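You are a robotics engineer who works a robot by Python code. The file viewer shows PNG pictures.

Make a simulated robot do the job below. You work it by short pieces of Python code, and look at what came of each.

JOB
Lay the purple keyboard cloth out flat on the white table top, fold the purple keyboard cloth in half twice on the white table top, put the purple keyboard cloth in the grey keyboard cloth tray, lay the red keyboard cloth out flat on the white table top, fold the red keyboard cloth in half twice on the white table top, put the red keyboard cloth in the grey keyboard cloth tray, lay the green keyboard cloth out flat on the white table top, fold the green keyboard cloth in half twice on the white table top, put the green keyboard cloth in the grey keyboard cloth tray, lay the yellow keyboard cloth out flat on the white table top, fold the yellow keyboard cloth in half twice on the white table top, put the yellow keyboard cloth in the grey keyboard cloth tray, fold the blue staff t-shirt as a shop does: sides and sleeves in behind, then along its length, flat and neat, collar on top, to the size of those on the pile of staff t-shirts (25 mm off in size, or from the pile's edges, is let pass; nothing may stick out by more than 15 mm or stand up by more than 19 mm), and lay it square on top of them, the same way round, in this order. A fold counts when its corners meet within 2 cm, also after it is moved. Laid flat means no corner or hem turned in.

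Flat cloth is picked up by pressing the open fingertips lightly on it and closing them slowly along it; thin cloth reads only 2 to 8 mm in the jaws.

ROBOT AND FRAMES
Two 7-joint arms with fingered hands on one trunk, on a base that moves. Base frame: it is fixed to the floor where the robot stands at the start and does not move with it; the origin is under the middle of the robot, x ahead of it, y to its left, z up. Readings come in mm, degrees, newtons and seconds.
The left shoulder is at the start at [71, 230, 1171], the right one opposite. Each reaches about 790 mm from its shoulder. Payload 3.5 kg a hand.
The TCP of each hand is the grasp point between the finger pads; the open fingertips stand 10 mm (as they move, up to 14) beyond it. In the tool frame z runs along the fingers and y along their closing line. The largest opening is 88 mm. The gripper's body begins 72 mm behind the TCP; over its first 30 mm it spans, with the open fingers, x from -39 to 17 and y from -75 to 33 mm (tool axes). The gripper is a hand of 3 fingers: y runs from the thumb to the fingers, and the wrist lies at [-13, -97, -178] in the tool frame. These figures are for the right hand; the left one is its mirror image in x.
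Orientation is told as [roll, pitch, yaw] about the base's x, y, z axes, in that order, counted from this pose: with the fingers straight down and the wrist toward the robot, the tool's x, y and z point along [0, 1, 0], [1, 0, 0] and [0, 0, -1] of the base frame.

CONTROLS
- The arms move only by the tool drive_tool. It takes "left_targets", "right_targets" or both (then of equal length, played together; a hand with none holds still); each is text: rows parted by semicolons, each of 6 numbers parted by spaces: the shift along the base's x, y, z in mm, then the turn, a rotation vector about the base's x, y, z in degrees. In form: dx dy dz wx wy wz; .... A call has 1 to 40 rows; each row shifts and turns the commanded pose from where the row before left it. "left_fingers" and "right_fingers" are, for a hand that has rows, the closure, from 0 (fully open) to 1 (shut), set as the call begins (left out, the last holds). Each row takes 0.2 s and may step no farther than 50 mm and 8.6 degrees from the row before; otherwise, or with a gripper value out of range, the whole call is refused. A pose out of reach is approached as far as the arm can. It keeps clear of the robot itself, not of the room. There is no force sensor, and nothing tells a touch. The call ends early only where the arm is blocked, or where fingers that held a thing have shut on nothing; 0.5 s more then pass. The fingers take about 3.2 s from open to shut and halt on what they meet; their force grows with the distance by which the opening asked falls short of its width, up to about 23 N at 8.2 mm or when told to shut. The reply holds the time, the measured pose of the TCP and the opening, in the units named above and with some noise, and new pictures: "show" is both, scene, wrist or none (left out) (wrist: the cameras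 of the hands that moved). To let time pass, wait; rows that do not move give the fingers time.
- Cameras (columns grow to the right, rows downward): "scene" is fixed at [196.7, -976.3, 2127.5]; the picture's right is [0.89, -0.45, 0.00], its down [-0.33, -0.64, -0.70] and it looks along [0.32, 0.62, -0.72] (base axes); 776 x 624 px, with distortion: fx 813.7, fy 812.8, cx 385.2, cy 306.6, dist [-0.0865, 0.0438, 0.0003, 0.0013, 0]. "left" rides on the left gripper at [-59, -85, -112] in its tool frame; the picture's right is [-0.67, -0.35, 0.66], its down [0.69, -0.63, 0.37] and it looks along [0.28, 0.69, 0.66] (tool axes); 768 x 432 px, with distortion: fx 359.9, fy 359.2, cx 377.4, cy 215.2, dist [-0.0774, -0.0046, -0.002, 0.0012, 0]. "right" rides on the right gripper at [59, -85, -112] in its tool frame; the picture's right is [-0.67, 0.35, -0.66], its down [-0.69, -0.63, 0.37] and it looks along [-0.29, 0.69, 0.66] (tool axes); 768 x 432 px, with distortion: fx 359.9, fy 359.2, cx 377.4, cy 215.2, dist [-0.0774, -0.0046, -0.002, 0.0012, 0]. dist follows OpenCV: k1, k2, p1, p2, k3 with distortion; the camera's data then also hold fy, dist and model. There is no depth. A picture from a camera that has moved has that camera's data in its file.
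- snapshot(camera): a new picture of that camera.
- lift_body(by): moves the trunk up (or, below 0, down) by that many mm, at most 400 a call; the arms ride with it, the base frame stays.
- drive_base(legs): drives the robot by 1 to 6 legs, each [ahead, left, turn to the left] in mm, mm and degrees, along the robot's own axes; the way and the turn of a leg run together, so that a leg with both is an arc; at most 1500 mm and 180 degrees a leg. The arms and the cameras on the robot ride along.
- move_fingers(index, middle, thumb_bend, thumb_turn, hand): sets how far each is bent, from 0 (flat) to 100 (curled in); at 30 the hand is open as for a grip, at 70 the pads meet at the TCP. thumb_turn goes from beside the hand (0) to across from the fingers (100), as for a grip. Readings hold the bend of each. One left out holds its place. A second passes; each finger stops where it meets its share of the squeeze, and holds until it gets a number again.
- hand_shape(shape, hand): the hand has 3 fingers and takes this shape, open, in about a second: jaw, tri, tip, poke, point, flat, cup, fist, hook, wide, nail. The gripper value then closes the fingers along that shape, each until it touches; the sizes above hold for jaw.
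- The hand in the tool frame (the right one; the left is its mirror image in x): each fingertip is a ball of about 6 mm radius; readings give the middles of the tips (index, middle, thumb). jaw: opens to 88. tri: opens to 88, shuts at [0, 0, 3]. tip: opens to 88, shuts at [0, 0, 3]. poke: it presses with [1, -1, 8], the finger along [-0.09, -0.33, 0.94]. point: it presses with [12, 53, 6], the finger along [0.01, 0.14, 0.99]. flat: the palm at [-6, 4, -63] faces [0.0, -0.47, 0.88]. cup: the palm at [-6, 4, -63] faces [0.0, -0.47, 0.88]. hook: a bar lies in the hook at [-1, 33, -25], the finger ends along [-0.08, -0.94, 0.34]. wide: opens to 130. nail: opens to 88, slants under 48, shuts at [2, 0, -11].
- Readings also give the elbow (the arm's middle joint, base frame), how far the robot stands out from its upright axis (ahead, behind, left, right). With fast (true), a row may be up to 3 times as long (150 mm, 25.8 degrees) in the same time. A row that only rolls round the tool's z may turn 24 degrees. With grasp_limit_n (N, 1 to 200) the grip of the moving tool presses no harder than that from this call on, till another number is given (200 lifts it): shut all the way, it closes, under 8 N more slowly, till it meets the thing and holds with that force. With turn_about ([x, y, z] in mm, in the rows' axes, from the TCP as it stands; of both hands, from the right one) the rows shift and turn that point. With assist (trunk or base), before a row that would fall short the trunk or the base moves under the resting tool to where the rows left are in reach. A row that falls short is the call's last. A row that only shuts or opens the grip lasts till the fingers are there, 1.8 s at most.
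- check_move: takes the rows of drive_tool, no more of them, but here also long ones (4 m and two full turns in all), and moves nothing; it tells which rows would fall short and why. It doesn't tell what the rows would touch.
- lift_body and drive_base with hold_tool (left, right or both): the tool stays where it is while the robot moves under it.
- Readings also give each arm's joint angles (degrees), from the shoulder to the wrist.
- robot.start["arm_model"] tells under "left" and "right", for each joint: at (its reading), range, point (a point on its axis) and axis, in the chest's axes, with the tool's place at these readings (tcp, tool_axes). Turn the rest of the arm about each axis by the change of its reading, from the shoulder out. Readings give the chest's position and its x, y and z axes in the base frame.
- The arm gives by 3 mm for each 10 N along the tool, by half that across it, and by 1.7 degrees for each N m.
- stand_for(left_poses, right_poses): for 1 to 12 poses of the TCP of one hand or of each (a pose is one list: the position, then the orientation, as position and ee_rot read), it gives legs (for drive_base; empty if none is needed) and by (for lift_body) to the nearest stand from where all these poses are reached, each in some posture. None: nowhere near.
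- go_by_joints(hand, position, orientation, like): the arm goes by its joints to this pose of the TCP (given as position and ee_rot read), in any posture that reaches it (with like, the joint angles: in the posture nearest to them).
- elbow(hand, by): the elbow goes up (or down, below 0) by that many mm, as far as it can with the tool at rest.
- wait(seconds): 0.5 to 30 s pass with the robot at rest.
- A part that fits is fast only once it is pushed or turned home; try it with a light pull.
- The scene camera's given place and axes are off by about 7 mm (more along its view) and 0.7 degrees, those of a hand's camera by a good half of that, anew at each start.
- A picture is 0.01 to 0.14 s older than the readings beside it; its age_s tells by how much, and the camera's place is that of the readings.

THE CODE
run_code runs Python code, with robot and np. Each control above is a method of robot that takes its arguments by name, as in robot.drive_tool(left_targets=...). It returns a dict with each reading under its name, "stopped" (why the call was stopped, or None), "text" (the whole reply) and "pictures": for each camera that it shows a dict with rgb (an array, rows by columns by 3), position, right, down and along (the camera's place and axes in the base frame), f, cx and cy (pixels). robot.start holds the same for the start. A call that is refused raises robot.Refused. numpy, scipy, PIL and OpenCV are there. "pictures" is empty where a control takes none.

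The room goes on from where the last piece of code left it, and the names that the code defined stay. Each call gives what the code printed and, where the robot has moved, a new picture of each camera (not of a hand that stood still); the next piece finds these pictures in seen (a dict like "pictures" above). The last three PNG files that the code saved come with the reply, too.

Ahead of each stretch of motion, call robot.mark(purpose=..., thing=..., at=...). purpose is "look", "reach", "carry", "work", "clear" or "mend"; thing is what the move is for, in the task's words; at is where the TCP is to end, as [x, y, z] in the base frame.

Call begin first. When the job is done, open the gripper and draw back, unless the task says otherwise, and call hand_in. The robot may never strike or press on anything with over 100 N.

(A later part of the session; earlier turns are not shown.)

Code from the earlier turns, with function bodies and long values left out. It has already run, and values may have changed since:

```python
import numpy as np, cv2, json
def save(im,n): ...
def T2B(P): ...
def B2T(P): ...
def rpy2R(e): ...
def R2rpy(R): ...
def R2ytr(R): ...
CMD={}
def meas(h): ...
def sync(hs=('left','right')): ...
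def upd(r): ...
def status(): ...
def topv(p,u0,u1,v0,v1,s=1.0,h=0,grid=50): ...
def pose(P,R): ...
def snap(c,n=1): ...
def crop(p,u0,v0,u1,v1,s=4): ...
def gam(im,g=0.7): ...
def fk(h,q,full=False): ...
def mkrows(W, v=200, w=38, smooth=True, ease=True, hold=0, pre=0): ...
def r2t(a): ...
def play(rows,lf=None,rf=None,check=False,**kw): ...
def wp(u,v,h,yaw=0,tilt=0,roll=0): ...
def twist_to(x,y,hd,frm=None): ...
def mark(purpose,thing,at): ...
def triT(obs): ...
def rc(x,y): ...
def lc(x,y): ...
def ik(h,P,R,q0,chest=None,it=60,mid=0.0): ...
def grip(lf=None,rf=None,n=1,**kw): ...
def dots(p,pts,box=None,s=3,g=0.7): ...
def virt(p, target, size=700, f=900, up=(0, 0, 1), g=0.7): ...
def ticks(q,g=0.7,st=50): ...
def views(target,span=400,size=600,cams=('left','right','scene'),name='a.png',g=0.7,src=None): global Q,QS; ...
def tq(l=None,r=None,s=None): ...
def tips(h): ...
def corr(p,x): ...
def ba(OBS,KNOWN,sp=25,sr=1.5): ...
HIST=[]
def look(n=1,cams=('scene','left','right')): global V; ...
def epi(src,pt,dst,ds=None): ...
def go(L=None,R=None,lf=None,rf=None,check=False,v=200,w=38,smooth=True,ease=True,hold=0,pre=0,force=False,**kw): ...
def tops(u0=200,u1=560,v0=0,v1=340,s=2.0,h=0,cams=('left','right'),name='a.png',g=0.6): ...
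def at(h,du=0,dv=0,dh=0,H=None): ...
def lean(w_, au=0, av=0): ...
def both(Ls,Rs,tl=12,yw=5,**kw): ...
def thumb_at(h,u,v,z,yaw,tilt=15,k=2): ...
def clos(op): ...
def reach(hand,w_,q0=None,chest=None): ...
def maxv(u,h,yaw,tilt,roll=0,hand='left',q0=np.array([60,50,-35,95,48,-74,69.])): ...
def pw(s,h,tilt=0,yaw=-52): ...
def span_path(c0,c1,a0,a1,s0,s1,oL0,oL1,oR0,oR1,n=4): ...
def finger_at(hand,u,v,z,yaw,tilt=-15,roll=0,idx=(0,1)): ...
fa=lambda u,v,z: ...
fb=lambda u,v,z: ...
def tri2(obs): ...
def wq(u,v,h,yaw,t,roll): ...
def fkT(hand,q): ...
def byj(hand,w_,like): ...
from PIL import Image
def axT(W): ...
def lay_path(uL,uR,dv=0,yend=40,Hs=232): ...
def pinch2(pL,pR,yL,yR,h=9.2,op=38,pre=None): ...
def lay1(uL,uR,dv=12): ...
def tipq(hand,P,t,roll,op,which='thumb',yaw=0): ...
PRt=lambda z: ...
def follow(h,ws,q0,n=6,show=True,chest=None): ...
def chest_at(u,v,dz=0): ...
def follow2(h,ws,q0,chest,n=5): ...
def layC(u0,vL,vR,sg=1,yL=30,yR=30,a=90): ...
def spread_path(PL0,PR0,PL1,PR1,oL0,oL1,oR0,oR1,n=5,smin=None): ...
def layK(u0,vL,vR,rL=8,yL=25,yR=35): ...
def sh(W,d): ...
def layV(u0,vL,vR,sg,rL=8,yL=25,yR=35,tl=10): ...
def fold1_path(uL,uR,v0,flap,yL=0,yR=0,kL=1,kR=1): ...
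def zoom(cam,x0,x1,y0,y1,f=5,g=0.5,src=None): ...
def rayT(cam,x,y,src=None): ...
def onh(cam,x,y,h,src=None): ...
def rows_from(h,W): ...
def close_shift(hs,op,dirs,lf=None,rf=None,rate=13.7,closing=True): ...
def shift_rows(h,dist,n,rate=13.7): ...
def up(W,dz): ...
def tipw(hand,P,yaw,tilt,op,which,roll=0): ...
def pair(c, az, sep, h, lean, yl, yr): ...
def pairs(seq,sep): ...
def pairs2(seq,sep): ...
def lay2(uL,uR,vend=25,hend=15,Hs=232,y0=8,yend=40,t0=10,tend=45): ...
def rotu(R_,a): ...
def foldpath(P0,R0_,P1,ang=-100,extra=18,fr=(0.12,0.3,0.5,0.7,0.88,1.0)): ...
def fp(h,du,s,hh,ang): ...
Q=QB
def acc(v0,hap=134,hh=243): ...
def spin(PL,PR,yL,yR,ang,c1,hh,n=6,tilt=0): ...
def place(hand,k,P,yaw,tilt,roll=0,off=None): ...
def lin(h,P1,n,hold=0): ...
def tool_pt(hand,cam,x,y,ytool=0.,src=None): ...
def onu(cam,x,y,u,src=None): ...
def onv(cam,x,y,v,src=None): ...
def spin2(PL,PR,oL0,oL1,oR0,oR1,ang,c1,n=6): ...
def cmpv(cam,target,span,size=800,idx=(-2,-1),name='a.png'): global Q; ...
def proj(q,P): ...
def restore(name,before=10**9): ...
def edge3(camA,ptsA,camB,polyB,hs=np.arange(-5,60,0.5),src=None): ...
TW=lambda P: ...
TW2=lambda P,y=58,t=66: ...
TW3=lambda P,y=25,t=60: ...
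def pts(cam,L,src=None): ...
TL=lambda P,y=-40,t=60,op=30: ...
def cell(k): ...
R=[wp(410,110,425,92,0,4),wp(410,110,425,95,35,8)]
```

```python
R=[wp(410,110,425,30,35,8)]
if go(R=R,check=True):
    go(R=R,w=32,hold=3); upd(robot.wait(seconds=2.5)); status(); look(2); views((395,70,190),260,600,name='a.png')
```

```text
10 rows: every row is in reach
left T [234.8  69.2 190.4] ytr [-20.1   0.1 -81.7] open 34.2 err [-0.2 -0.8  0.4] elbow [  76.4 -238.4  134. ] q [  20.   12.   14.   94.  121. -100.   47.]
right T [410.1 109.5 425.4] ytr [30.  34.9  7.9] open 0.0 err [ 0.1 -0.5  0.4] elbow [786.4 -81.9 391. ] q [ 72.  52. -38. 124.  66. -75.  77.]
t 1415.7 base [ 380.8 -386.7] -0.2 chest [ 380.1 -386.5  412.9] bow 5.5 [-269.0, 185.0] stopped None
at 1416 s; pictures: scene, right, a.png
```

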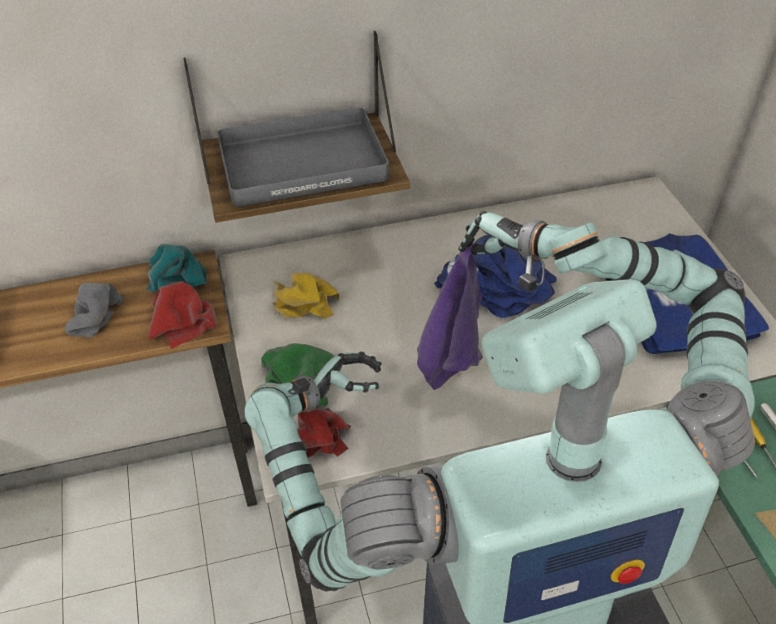

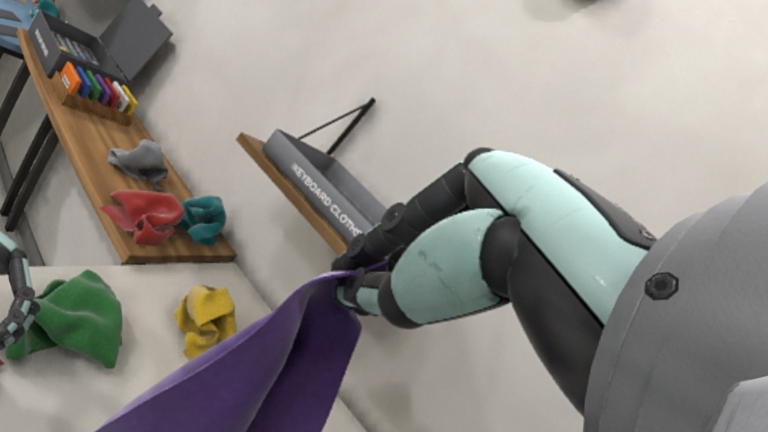

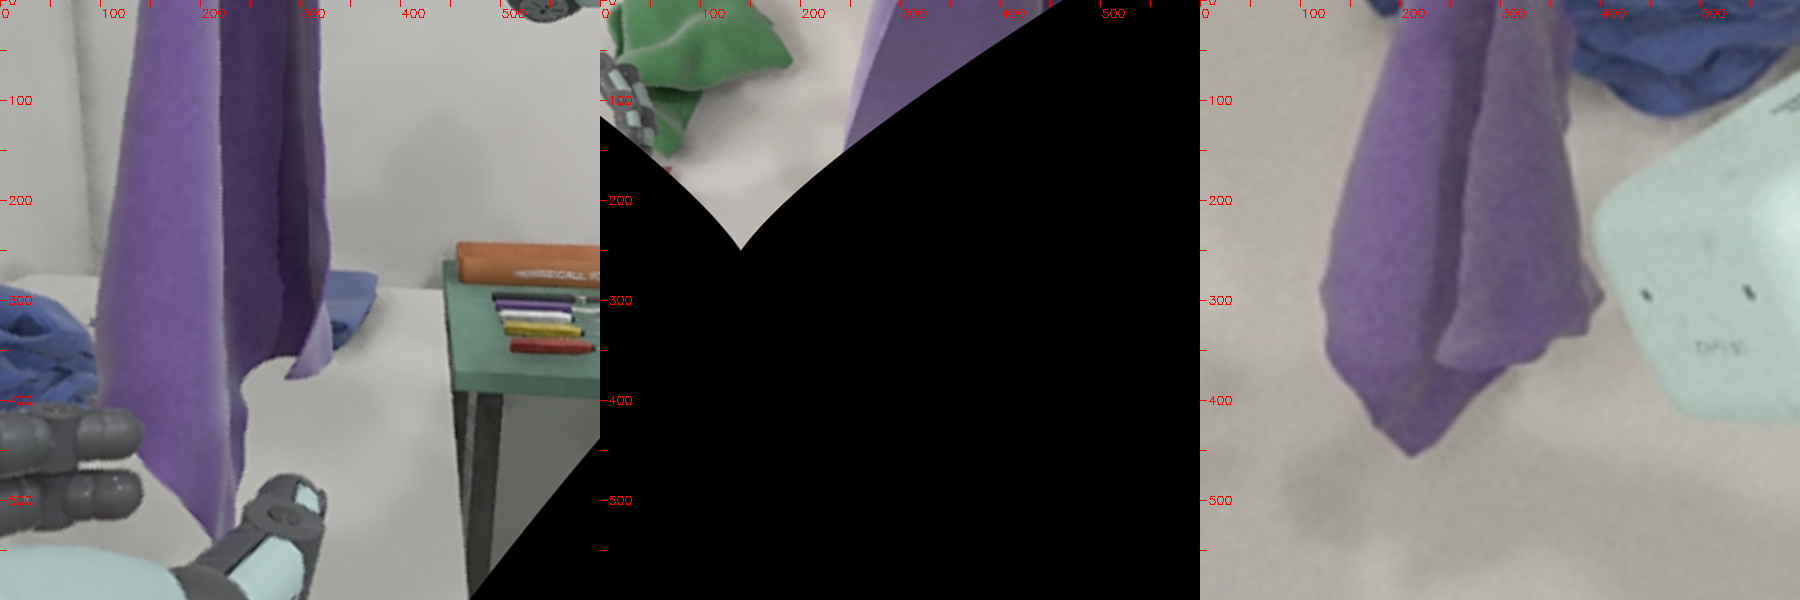

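```python
print(tq(l=(285,379),s=(235,363)))
edge3('left',[(305,345),(322,300),(330,255),(325,180)],'scene',[(235,363),(255,325),(262,260),(268,180),(285,80)],hs=np.arange(150,260,0.25))
edge3('left',[(305,377),(320,373),(331,360)],'scene',[(235,363),(265,370),(300,367),(338,358)],hs=np.arange(140,200,0.25))
print(onh('scene',338,358,165,Q), onh('scene',388,332,165,Q))
for u_ in (350,365,380): print('lobe',onu('left',228,330,u_,Q).round(0))
```

```text
(array([363.7,  69.7, 164.5]), [1.5, 1.5])
(305, 345) [365.7  63.1 179.5] 0.6
(322, 300) [367.4  56.7 197.8] 0.2
(330, 255) [368.3  53.8 215.5] 0.5
(325, 180) [373.5  56.7 243.5] 2.7
(305, 377) [367.7  63.4 165.2] 0.1
(320, 373) [378.4  58.7 163.2] 0.1
(331, 360) [374.3  53.7 170.8] 0.1
[405.6  52.4 165. ] [431.6  57.4 165. ]
lobe [350.  90. 189.]
lobe [365.  94. 184.]
lobe [380.  98. 180.]
at 1416 s; pictures: none, as the robot has not moved
```

```python
mark('mend','purple keyboard cloth',(383,60,179))
L=[wp(300,58,182,-8,0,-85),wp(345,60,180,0,0,-87),wp(382,60,179,0,0,-87)]
if go(L=L,check=True):
    go(L=L,v=[140,110,55],lf=clos(30),hold=2); status(); look(1); views((382,60,180),130,600,cams=('left','scene'),name='a.png')
```

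```text
5 rows: every row is in reach
left T [382.1  59.3 179.4] ytr [ -0.3  -0.3 -86.8] open 28.7 err [ 0.1 -0.7  0.4] elbow [ 111.2 -302.6  113. ] q [  8.   7. -15. 108.  80. -46.  45.]
right T [410.3 109.1 425.3] ytr [30.  34.9  8. ] open 0.0 err [ 0.3 -0.9  0.3] elbow [786.4 -81.9 391. ] q [ 72.  52. -38. 124.  65. -75.  77.]
t 1418.1 base [ 380.8 -386.7] -0.2 chest [ 380.4 -387.1  413.7] bow 5.4 [-269.0, 185.0] stopped None
at 1418 s; pictures: scene, left, a.png
```

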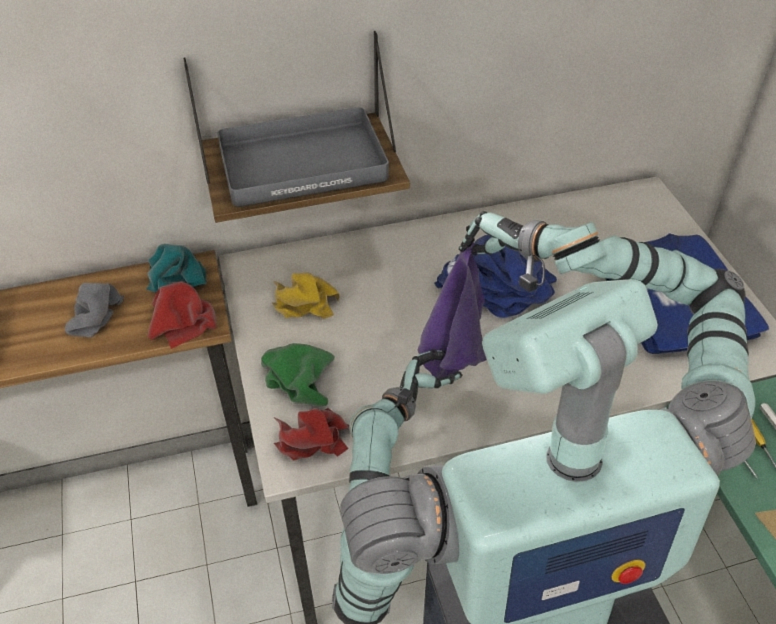

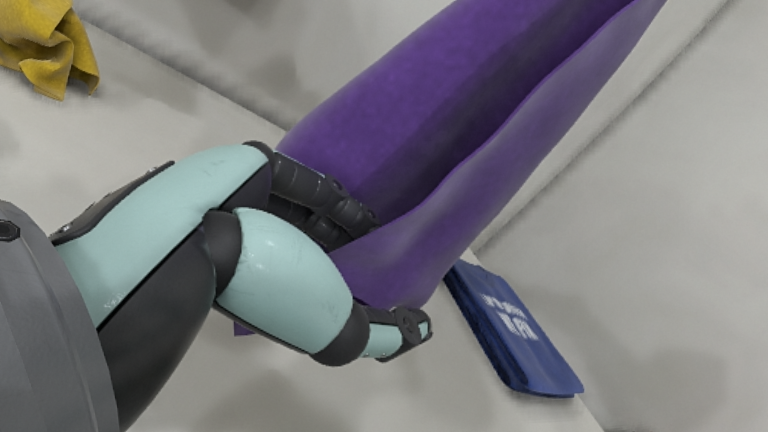

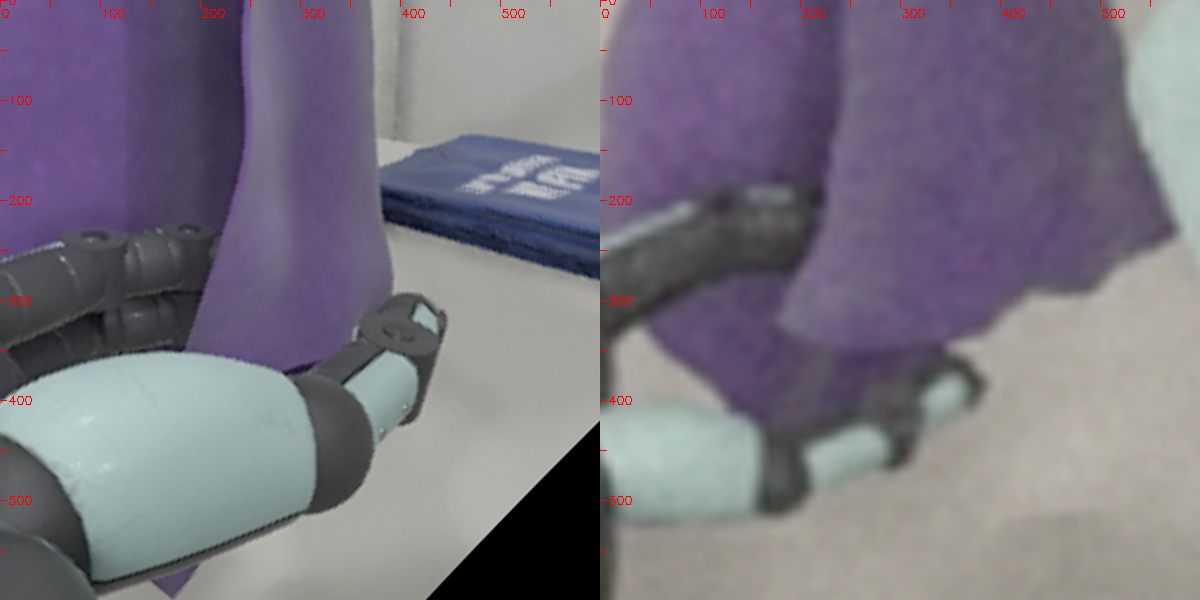

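```python
grip(lf=1.0); upd(robot.wait(seconds=0.5)); look(1); views((382,60,180),130,600,cams=('left','scene'),name='b.png')
mark('work','purple keyboard cloth',(360,285,295))
upd(robot.drive_base(legs=[[50,15,0]])); sync()
PL0=B2T(CMD['left'][0]); PR0=B2T(CMD['right'][0]); print(PL0,PR0)
L,R=spread_path(PL0,PR0,(232,285,295),(488,285,295),(0,0,-87),(-8,10,-14),(30,35,8),(8,10,20),n=5,smin=250)
if go(L=L,R=R,check=True):
    go(L=L,R=R,v=150,hold=3); status(); look(2); views((360,285,180),420,600,name='a.png')
```

```text
[366.  111.8 178.6] [394.2 162.  424.3]
11 rows: every row is in reach
left T [232.5 283.1 295.8] ytr [ -8.2   9.8 -14.2] open 0.0 err [ 0.5 -1.9  0.8] elbow [  2.2 -30.2 307. ] q [ 60.  38. -24.  92.  72. -91.  64.]
right T [488.4 283.6 296. ] ytr [ 7.9 10.3 19.9] open 0.0 err [ 0.4 -1.4  1. ] elbow [768.1 -33.6 364. ] q [ 67.  50. -43.  92.  78. -70.  68.]
t 1426.5 base [ 365.6 -340. ] 0.0 chest [ 365.7 -335.4  413.7] bow 5.5 [-270.0, 185.0] stopped None
at 1428 s; pictures: scene, right, left, b.png, a.png
```

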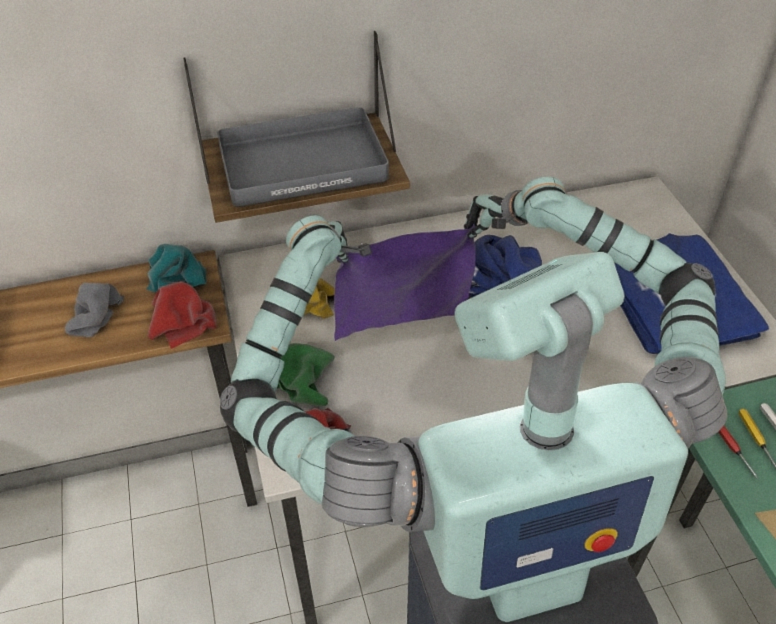

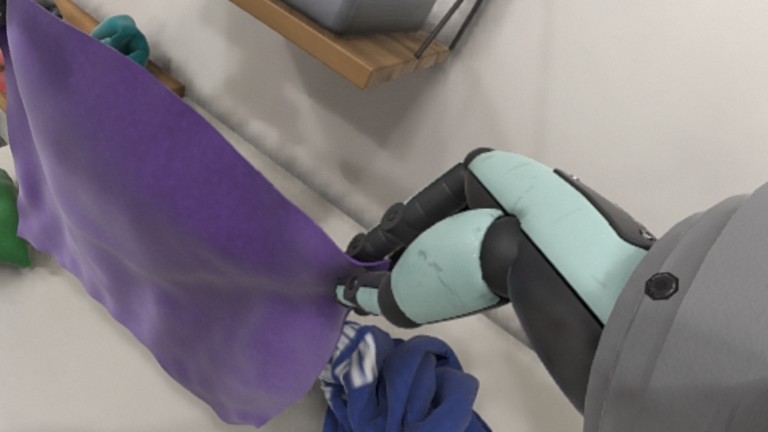

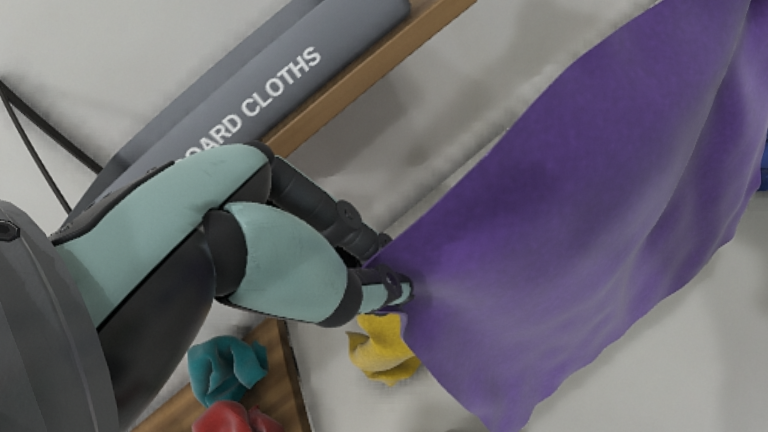

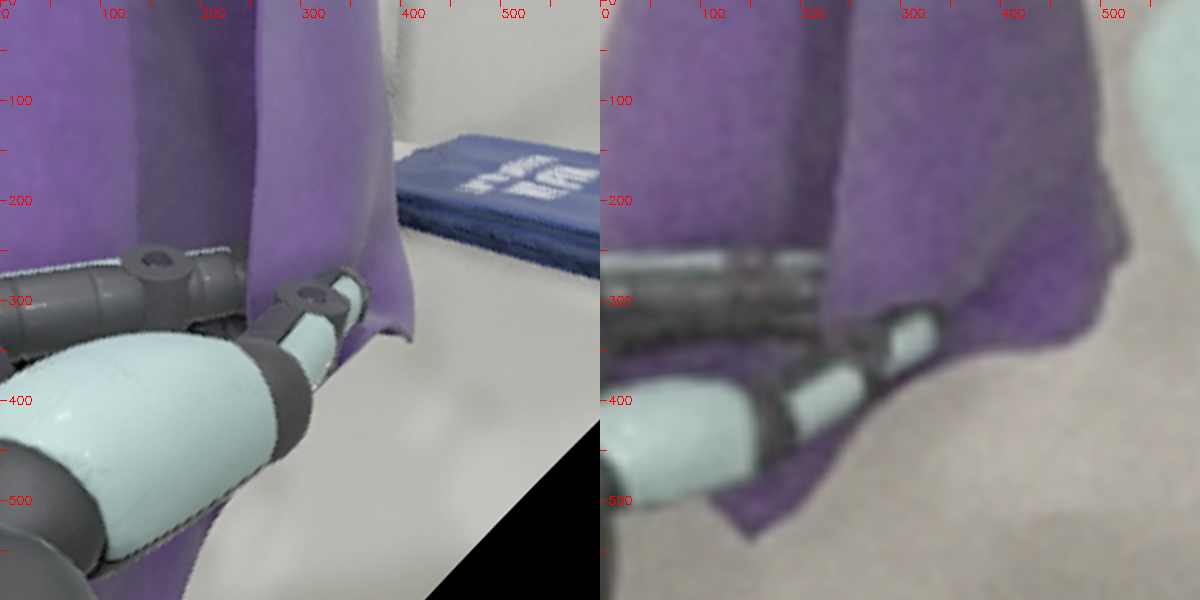

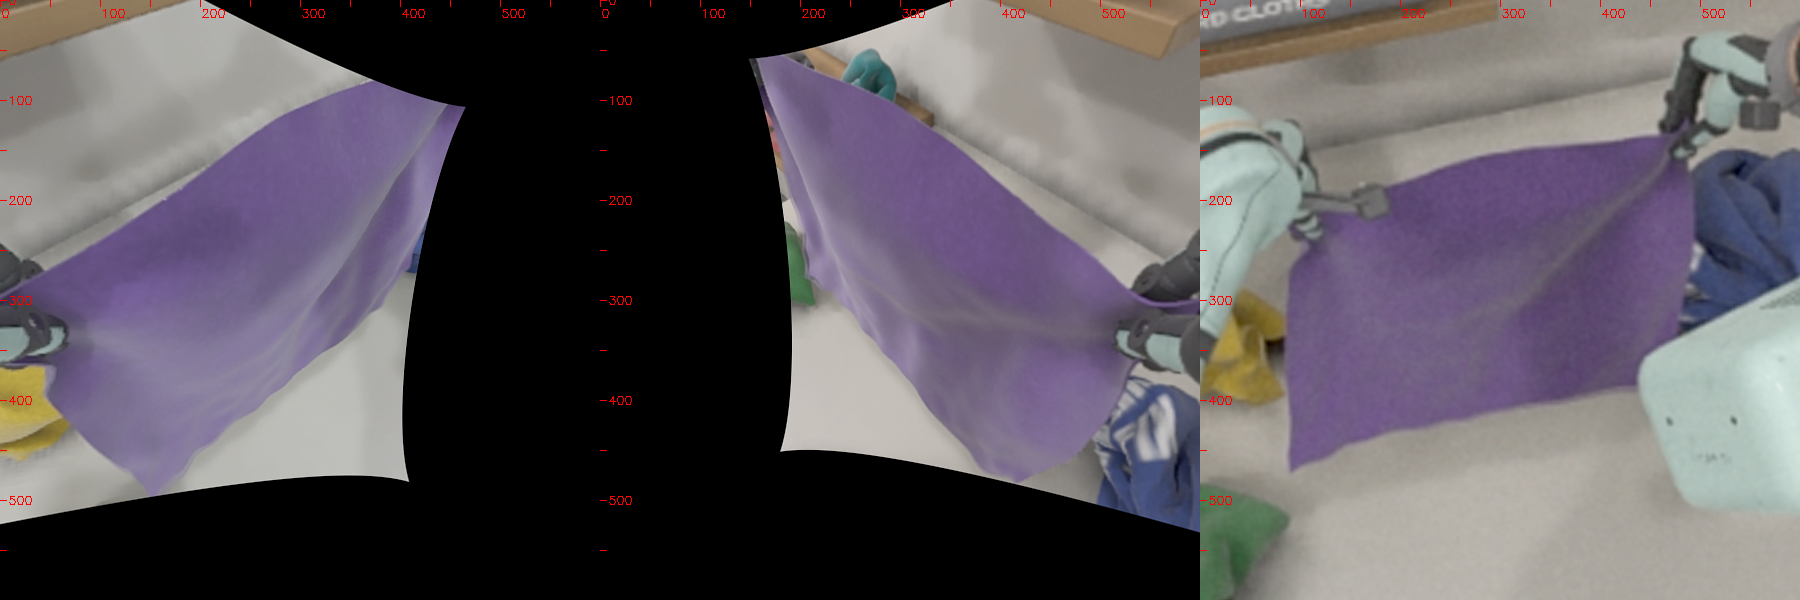

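```python
L,R=lay2(226,493,vend=22,hend=15)
mark('work','purple keyboard cloth',(360,22,15))
if go(L=L,R=R,check=True):
    go(L=L,R=R,v=130,hold=1); status(); look(2)
    tops(180,540,-20,300,1.65,2,cams=('scene','left','right'),name='a.png')
```

```text
12 rows: every row is in reach
left T [228.   18.7  16.4] ytr [-40.2  45.    0.3] open 0.0 err [ 2.  -3.3  1.4] elbow [ -64.  -339.3  178. ] q [ -8.  42. -35. 110.  15.   9.   6.]
right T [491.1  18.3  15.9] ytr [39.5 45.1  0.5] open 0.0 err [-1.9 -3.7  0.9] elbow [ 774.2 -351.1  165. ] q [-10.  37. -32. 110. -22.   8.  39.]
t 1431.9 base [ 365.6 -340. ] 0.0 chest [ 365.6 -339.   413.3] bow 5.3 [-270.0, 185.0] stopped None
at 1432 s; pictures: scene, right, left, a.png
```

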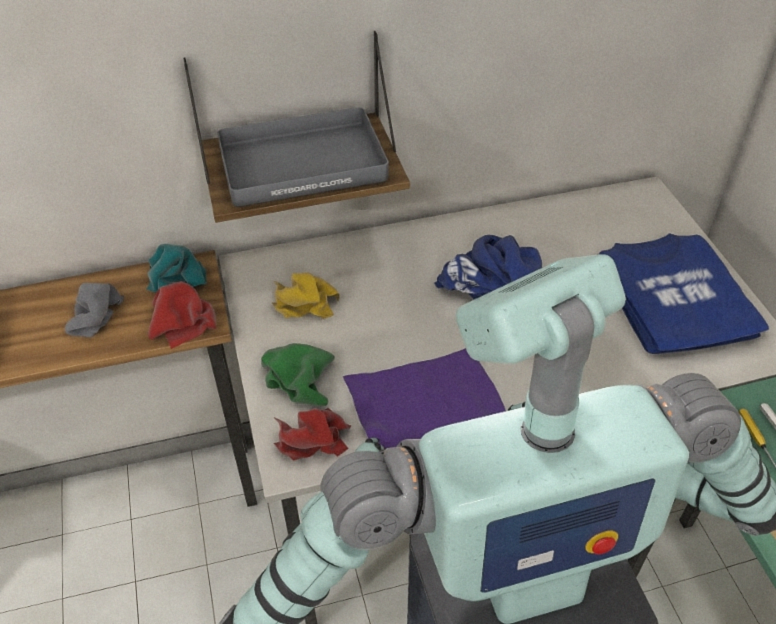

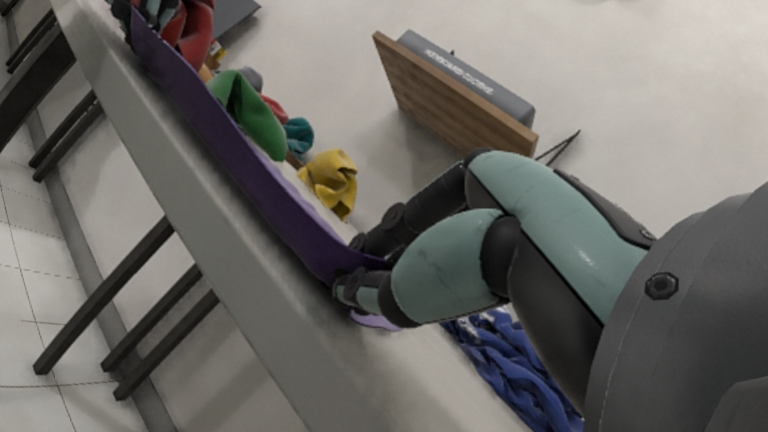

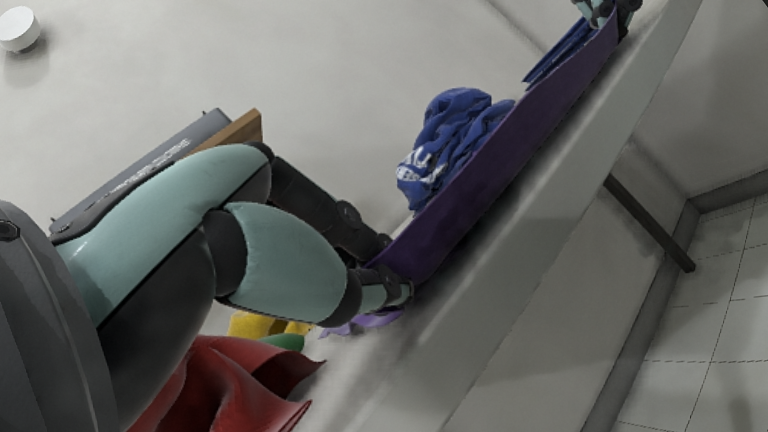

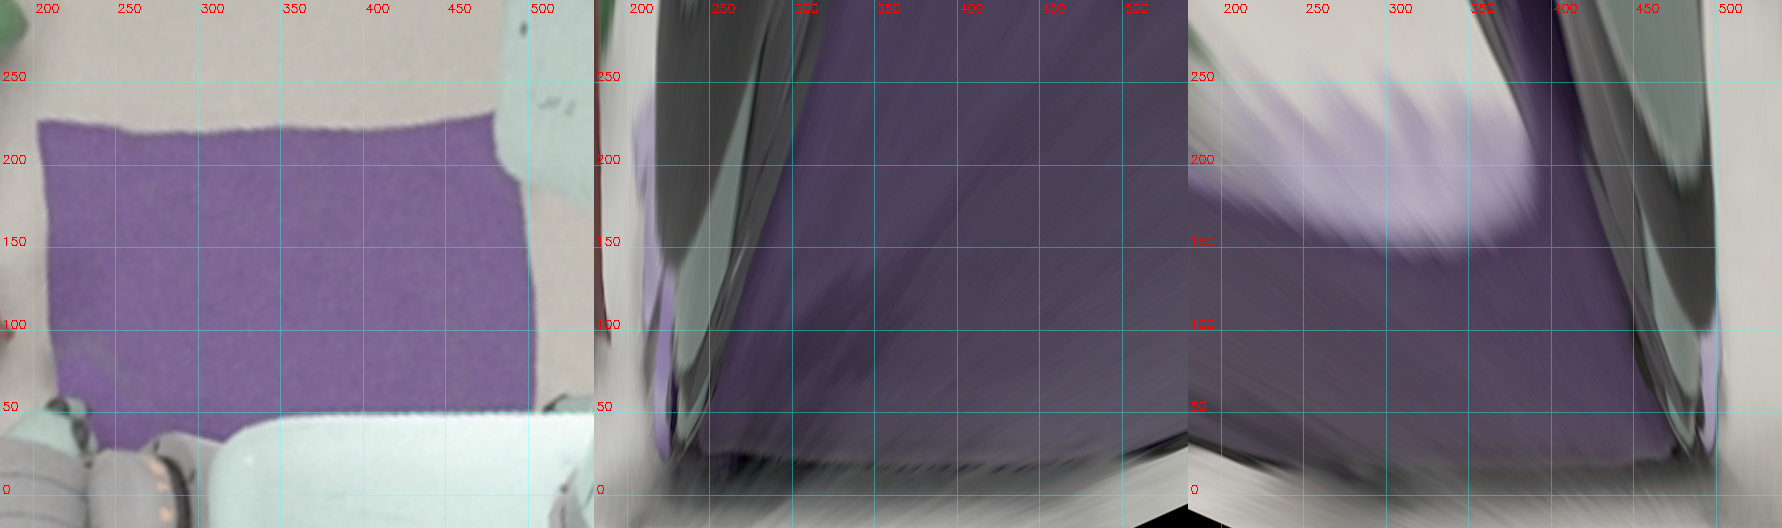

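```python
views((215,285,70),120,600,name='a.png',src=HIST[-2]); QL=dict(Q)
views((500,285,70),120,600,name='b.png',src=HIST[-2]); QR=dict(Q)
```

```text
at 1432 s; pictures: a.png, b.png
```

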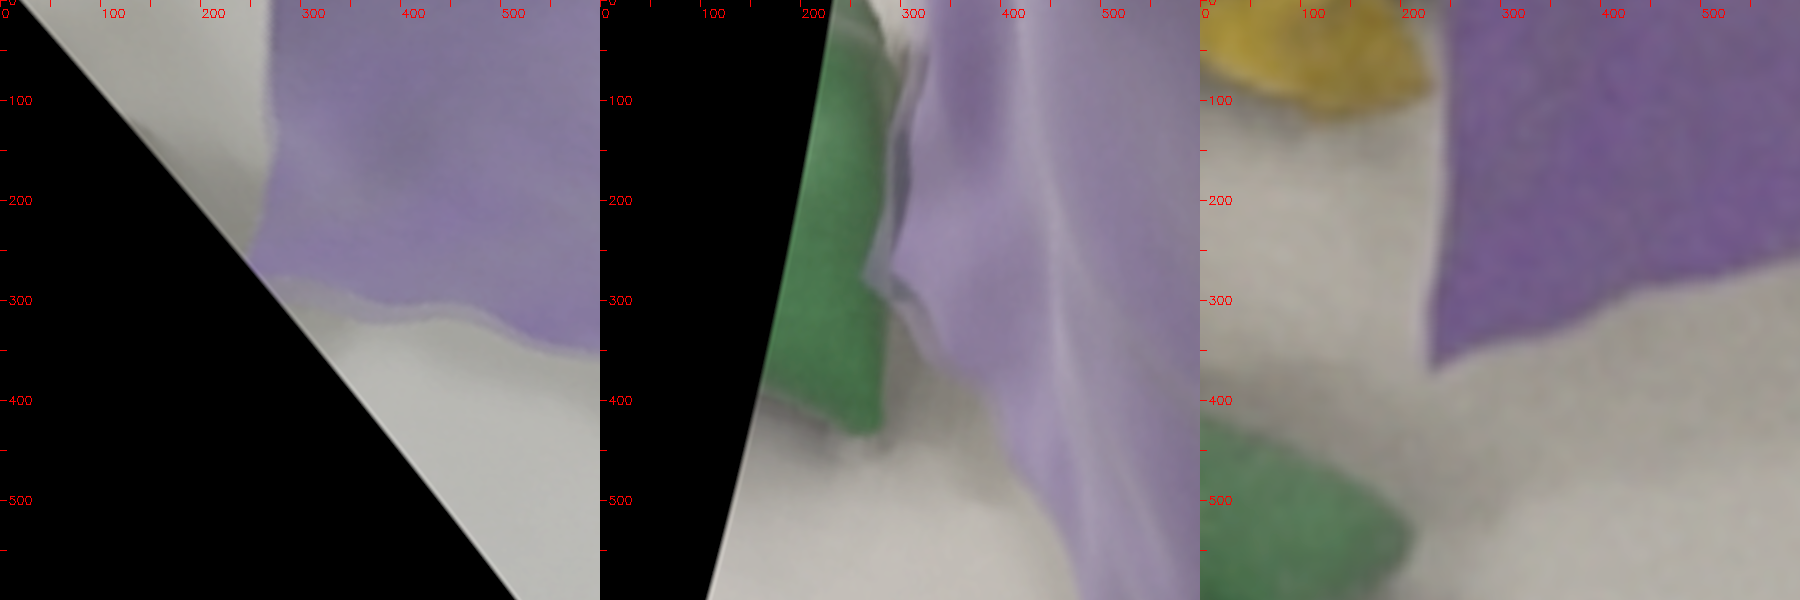

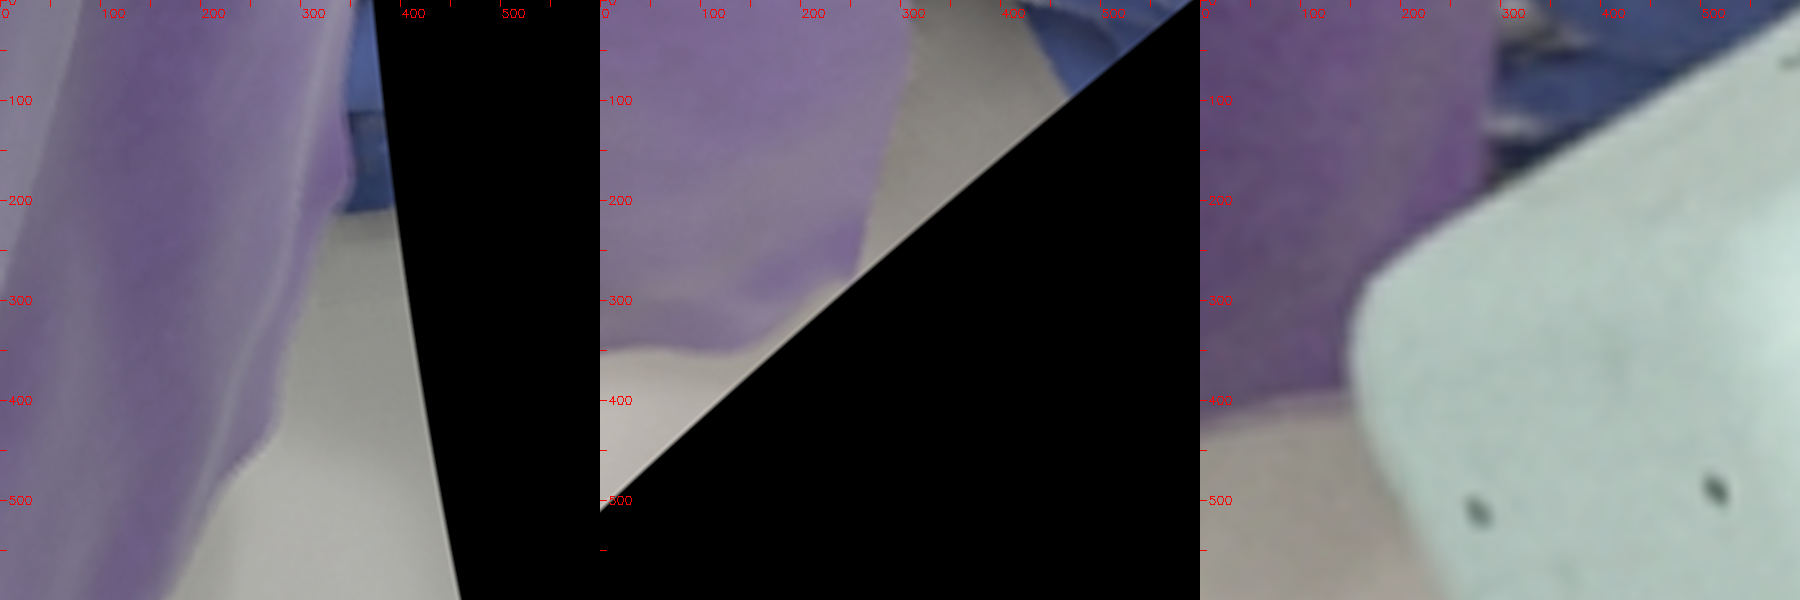

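```python
F0={'left':(np.array([227,19,15.]),CMD['left'][1]),'right':(np.array([492,19,15.]),CMD['right'][1])}
mark('work','purple keyboard cloth',(355,208,16))
L=[fp('left',0,16,42,-10),fp('left',-1,52,84,-28),fp('left',-3,98,124,-50)]
R=[fp('right',0,16,42,-10),fp('right',-2,54,84,-28),fp('right',-4,101,125,-50)]
go(L=L,R=R,v=120)
upd(robot.drive_base(legs=[[85,8,0]],hold_tool='both')); sync(); status()
L=[wp(221,146,93,-8,-20,-22),wp(219,182,54,10,-38,-15)]
R=[wp(485,150,94,14,-18,26),wp(482,187,54,4,-36,24)]
if go(L=L,R=R,check=True):
    go(L=L,R=R,v=100,hold=2); status(); look(2)
    views((215,205,15),130,cams=('left','right','scene'),size=600,name='a.png'); QL=dict(Q)
    views((487,210,15),130,cams=('left','right','scene'),size=600,name='b.png'); QR=dict(Q)
```

```text
left T [224.5 112.4 125.2] ytr [-27.    2.5 -29.7] open 0.0 err [0. 0. 0.] elbow [-143.1 -102.4  300. ] q [ 28.  67. -44. 128.  72. -45.  54.]
right T [487.3 115.8 127.5] ytr [26.9  2.3 29.5] open 0.0 err [0. 0. 0.] elbow [857.5 -50.7 387. ] q [ 56.  77. -78. 129.  54. -26.  74.]
t 1436.5 base [ 356.5 -253.2] -0.1 chest [ 357.6 -254.4  413.8] bow 5.3 [-270.0, 185.0] stopped None
9 rows: every row is in reach
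left T [218.5 182.1  53.3] ytr [ 10.  -37.9 -14.9] open 0.0 err [-0.5  0.1 -0.7] elbow [-58.5  11.3 294. ] q [ 52.  49. -60.  97.  96. -86.  98.]
right T [481.6 187.7  53.4] ytr [  3.7 -35.9  23.8] open 0.0 err [-0.4  0.7 -0.6] elbow [766.6  46.8 370. ] q [ 72.  54. -89.  95. 104. -55.  78.]
t 1438.9 base [ 356.5 -253.2] -0.1 chest [ 357.4 -252.2  413.8] bow 5.4 [-270.0, 185.0] stopped None
at 1439 s; pictures: scene, right, left, a.png, b.png
```

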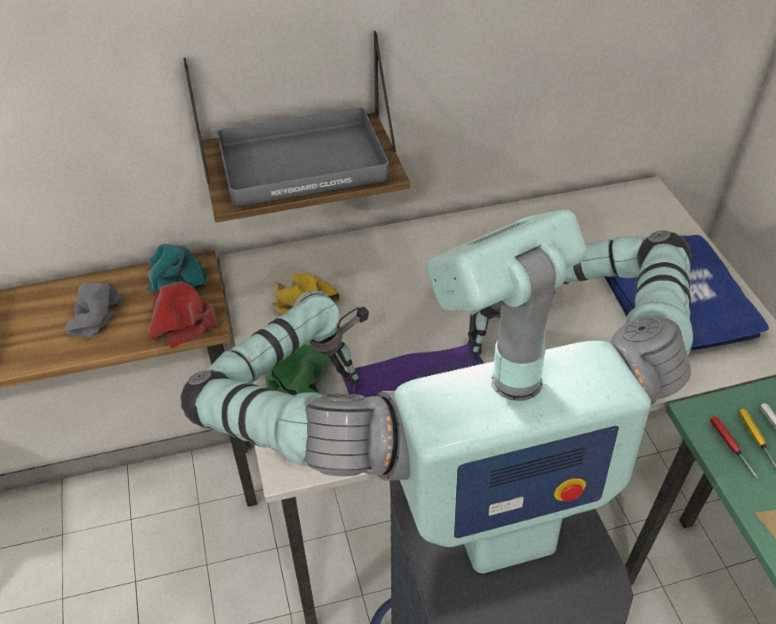

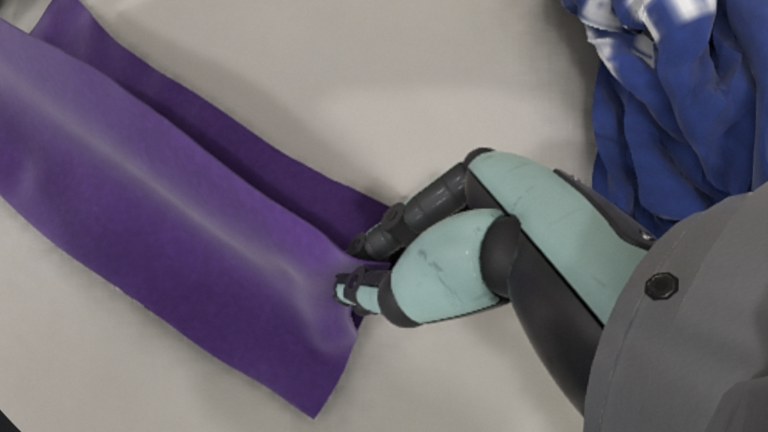

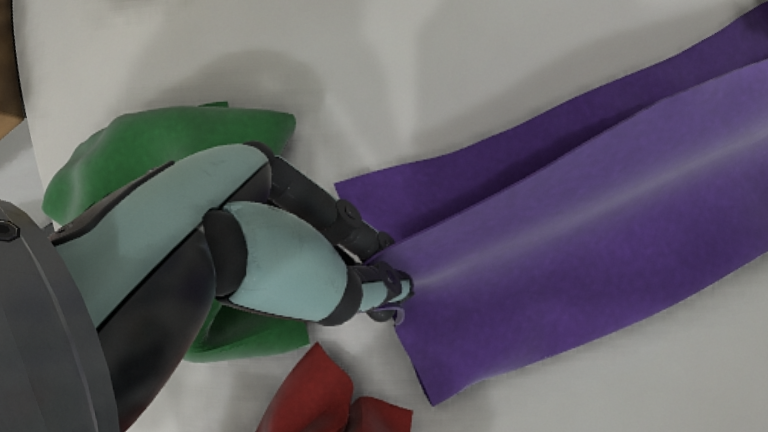

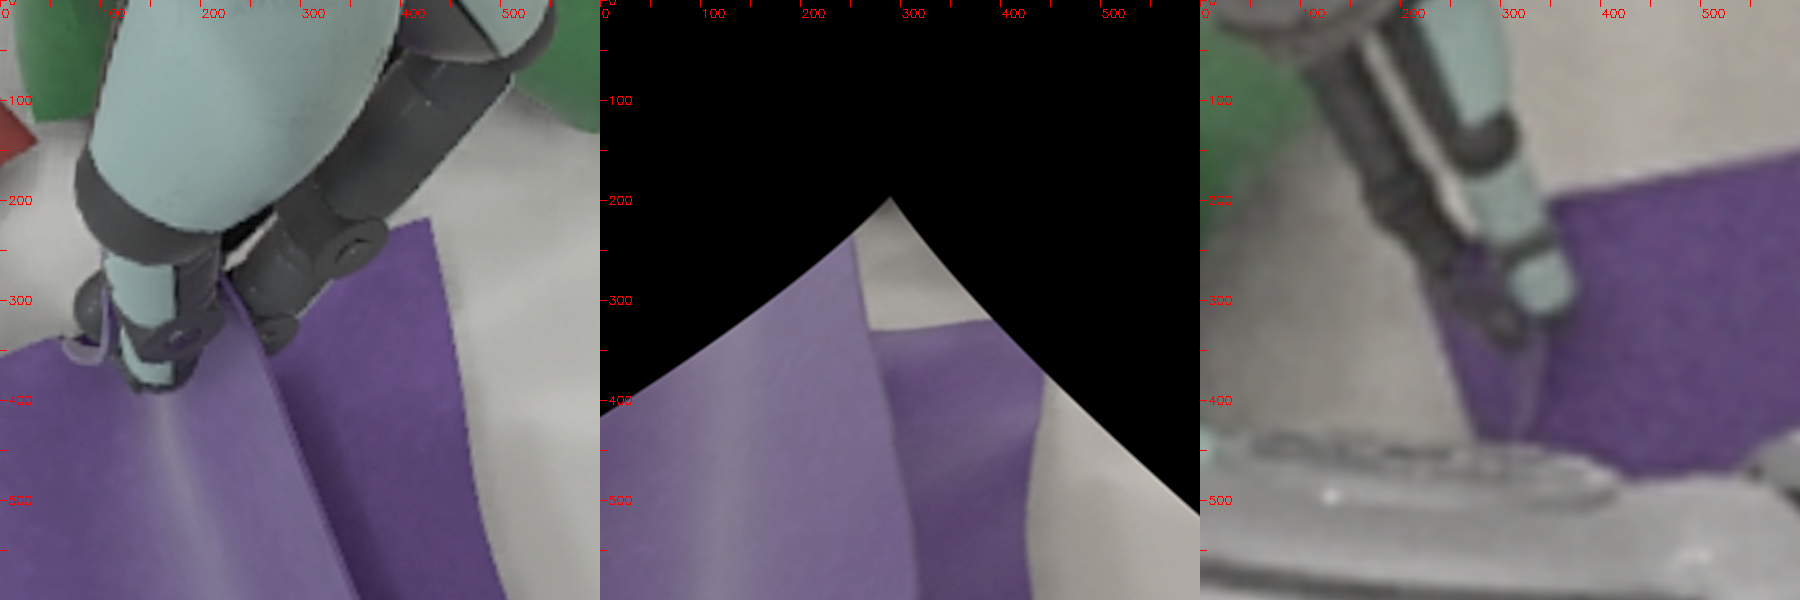

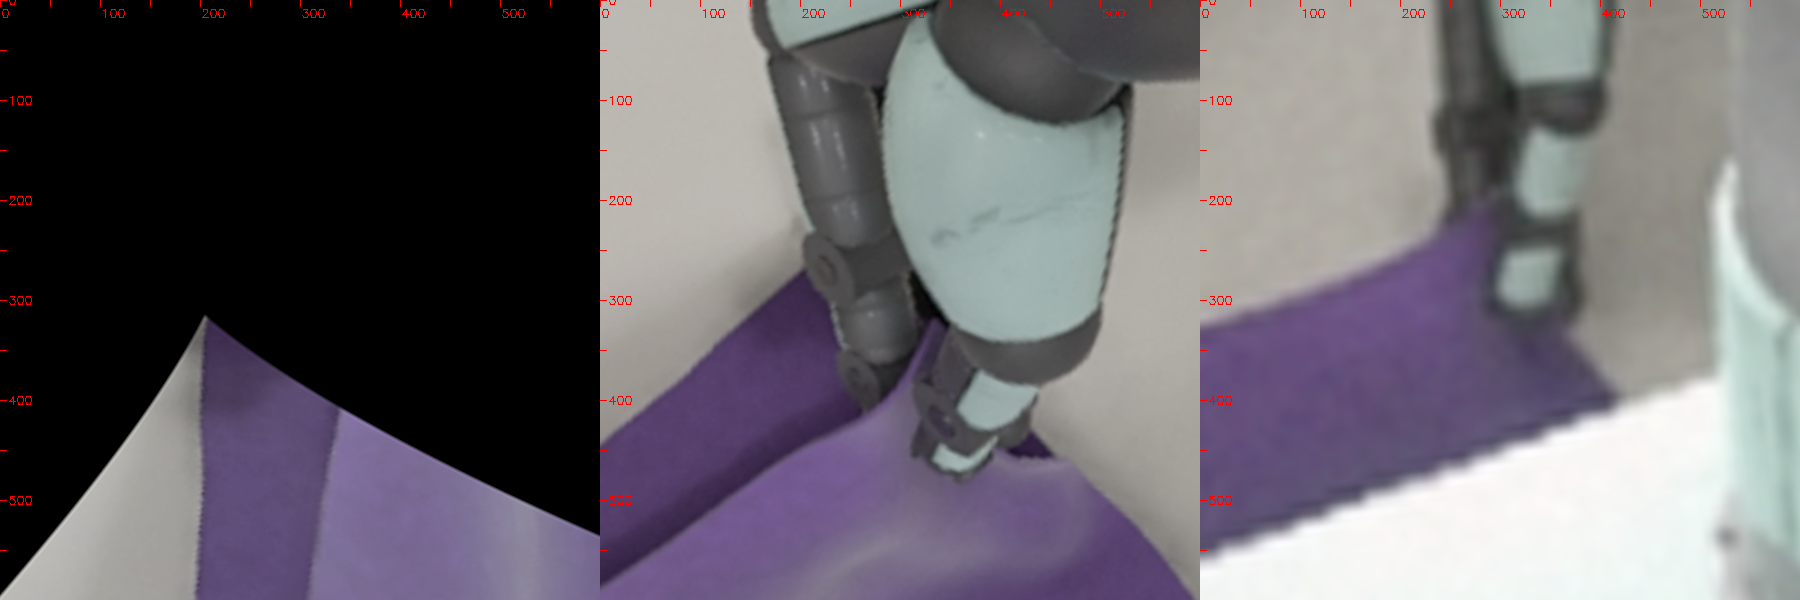

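```python
print(onh('left',430,218,2,QL), onh('right',205,268,2,QR), onh('right',0,445,2,QR))
tops(180,540,70,270,2.5,3,cams=('left','right'),name='a.png')
```

```text
[204.5 241.    2. ] [474.3 230.1   2. ] [413.2 223.9   2. ]
at 1439 s; pictures: a.png
```

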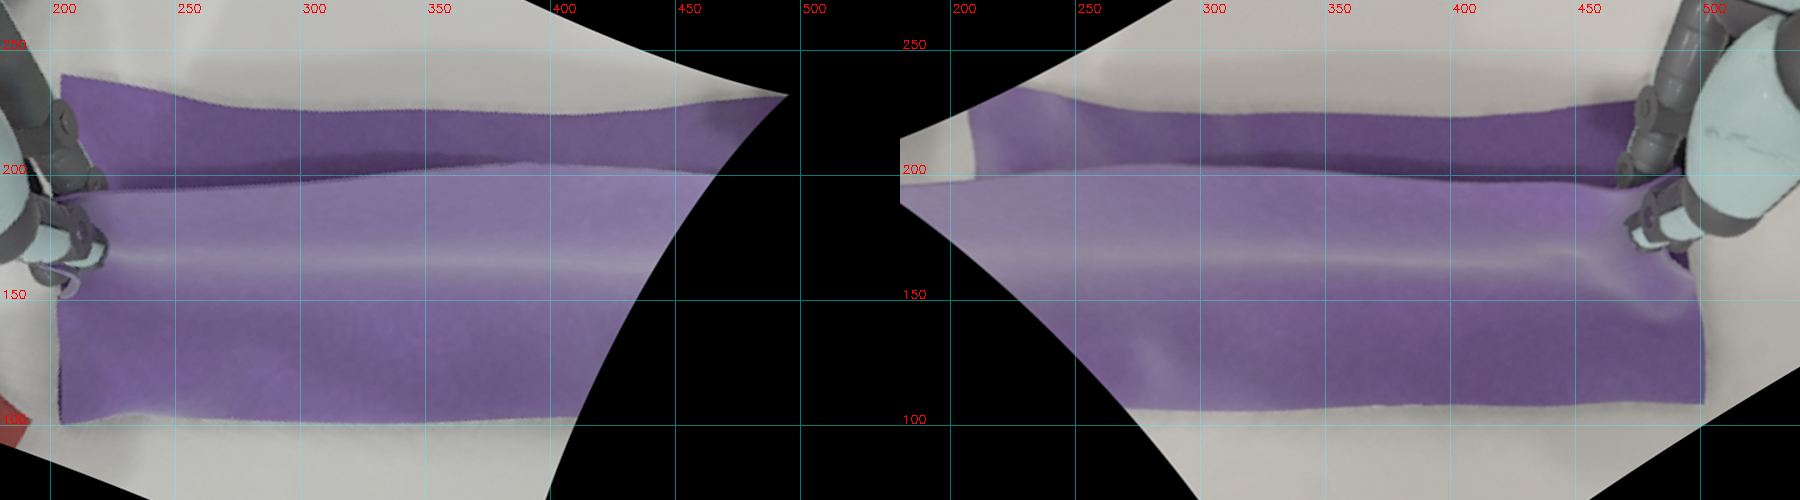

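```python
L=[wp(220,204,31,12,-44,-14),wp(220,212,17,12,-46,-14)]
R=[wp(481,204,31,4,-42,23),wp(481,211,17,4,-44,22)]
if go(L=L,R=R,check=True):
    go(L=L,R=R,v=55,hold=2); status(); print(tips('left'),tips('right')); look(2)
    tops(180,540,70,270,2.5,5,cams=('left','right'),name='a.png')
    views((212,225,10),90,cams=('left','scene'),size=450,name='b.png'); QL=dict(Q); im1=np.array(Image.open('b.png'))
    views((490,225,10),90,cams=('right','scene'),size=450,name='b.png'); QR=dict(Q); save(np.hstack([im1,np.array(Image.open('b.png'))]),'b.png')
```

```text
2 rows: every row is in reach
left T [219.7 212.4  16.8] ytr [ 11.7 -46.  -14.2] open 0.0 err [-0.3  0.4 -0.2] elbow [-16.7  31.2 277. ] q [ 55.  40. -60.  76. 104. -88.  87.]
right T [480.4 211.8  16.8] ytr [  3.9 -43.9  22.2] open 0.0 err [-0.6  0.8 -0.2] elbow [723.4  63.3 337. ] q [ 70.  43. -87.  74. 119. -64.  66.]
t 1440.7 base [ 356.5 -253.2] -0.1 chest [ 357.4 -251.7  413.8] bow 5.5 [-270.0, 185.0] stopped None
[[226.2 214.5  12. ]
 [213.  204.4  19. ]
 [221.8 209.9  17.4]] [[472.5 214.   12.9]
 [489.1 204.5  16.2]
 [478.9 207.8  18.5]]
at 1441 s; pictures: scene, right, left, a.png, b.png
```

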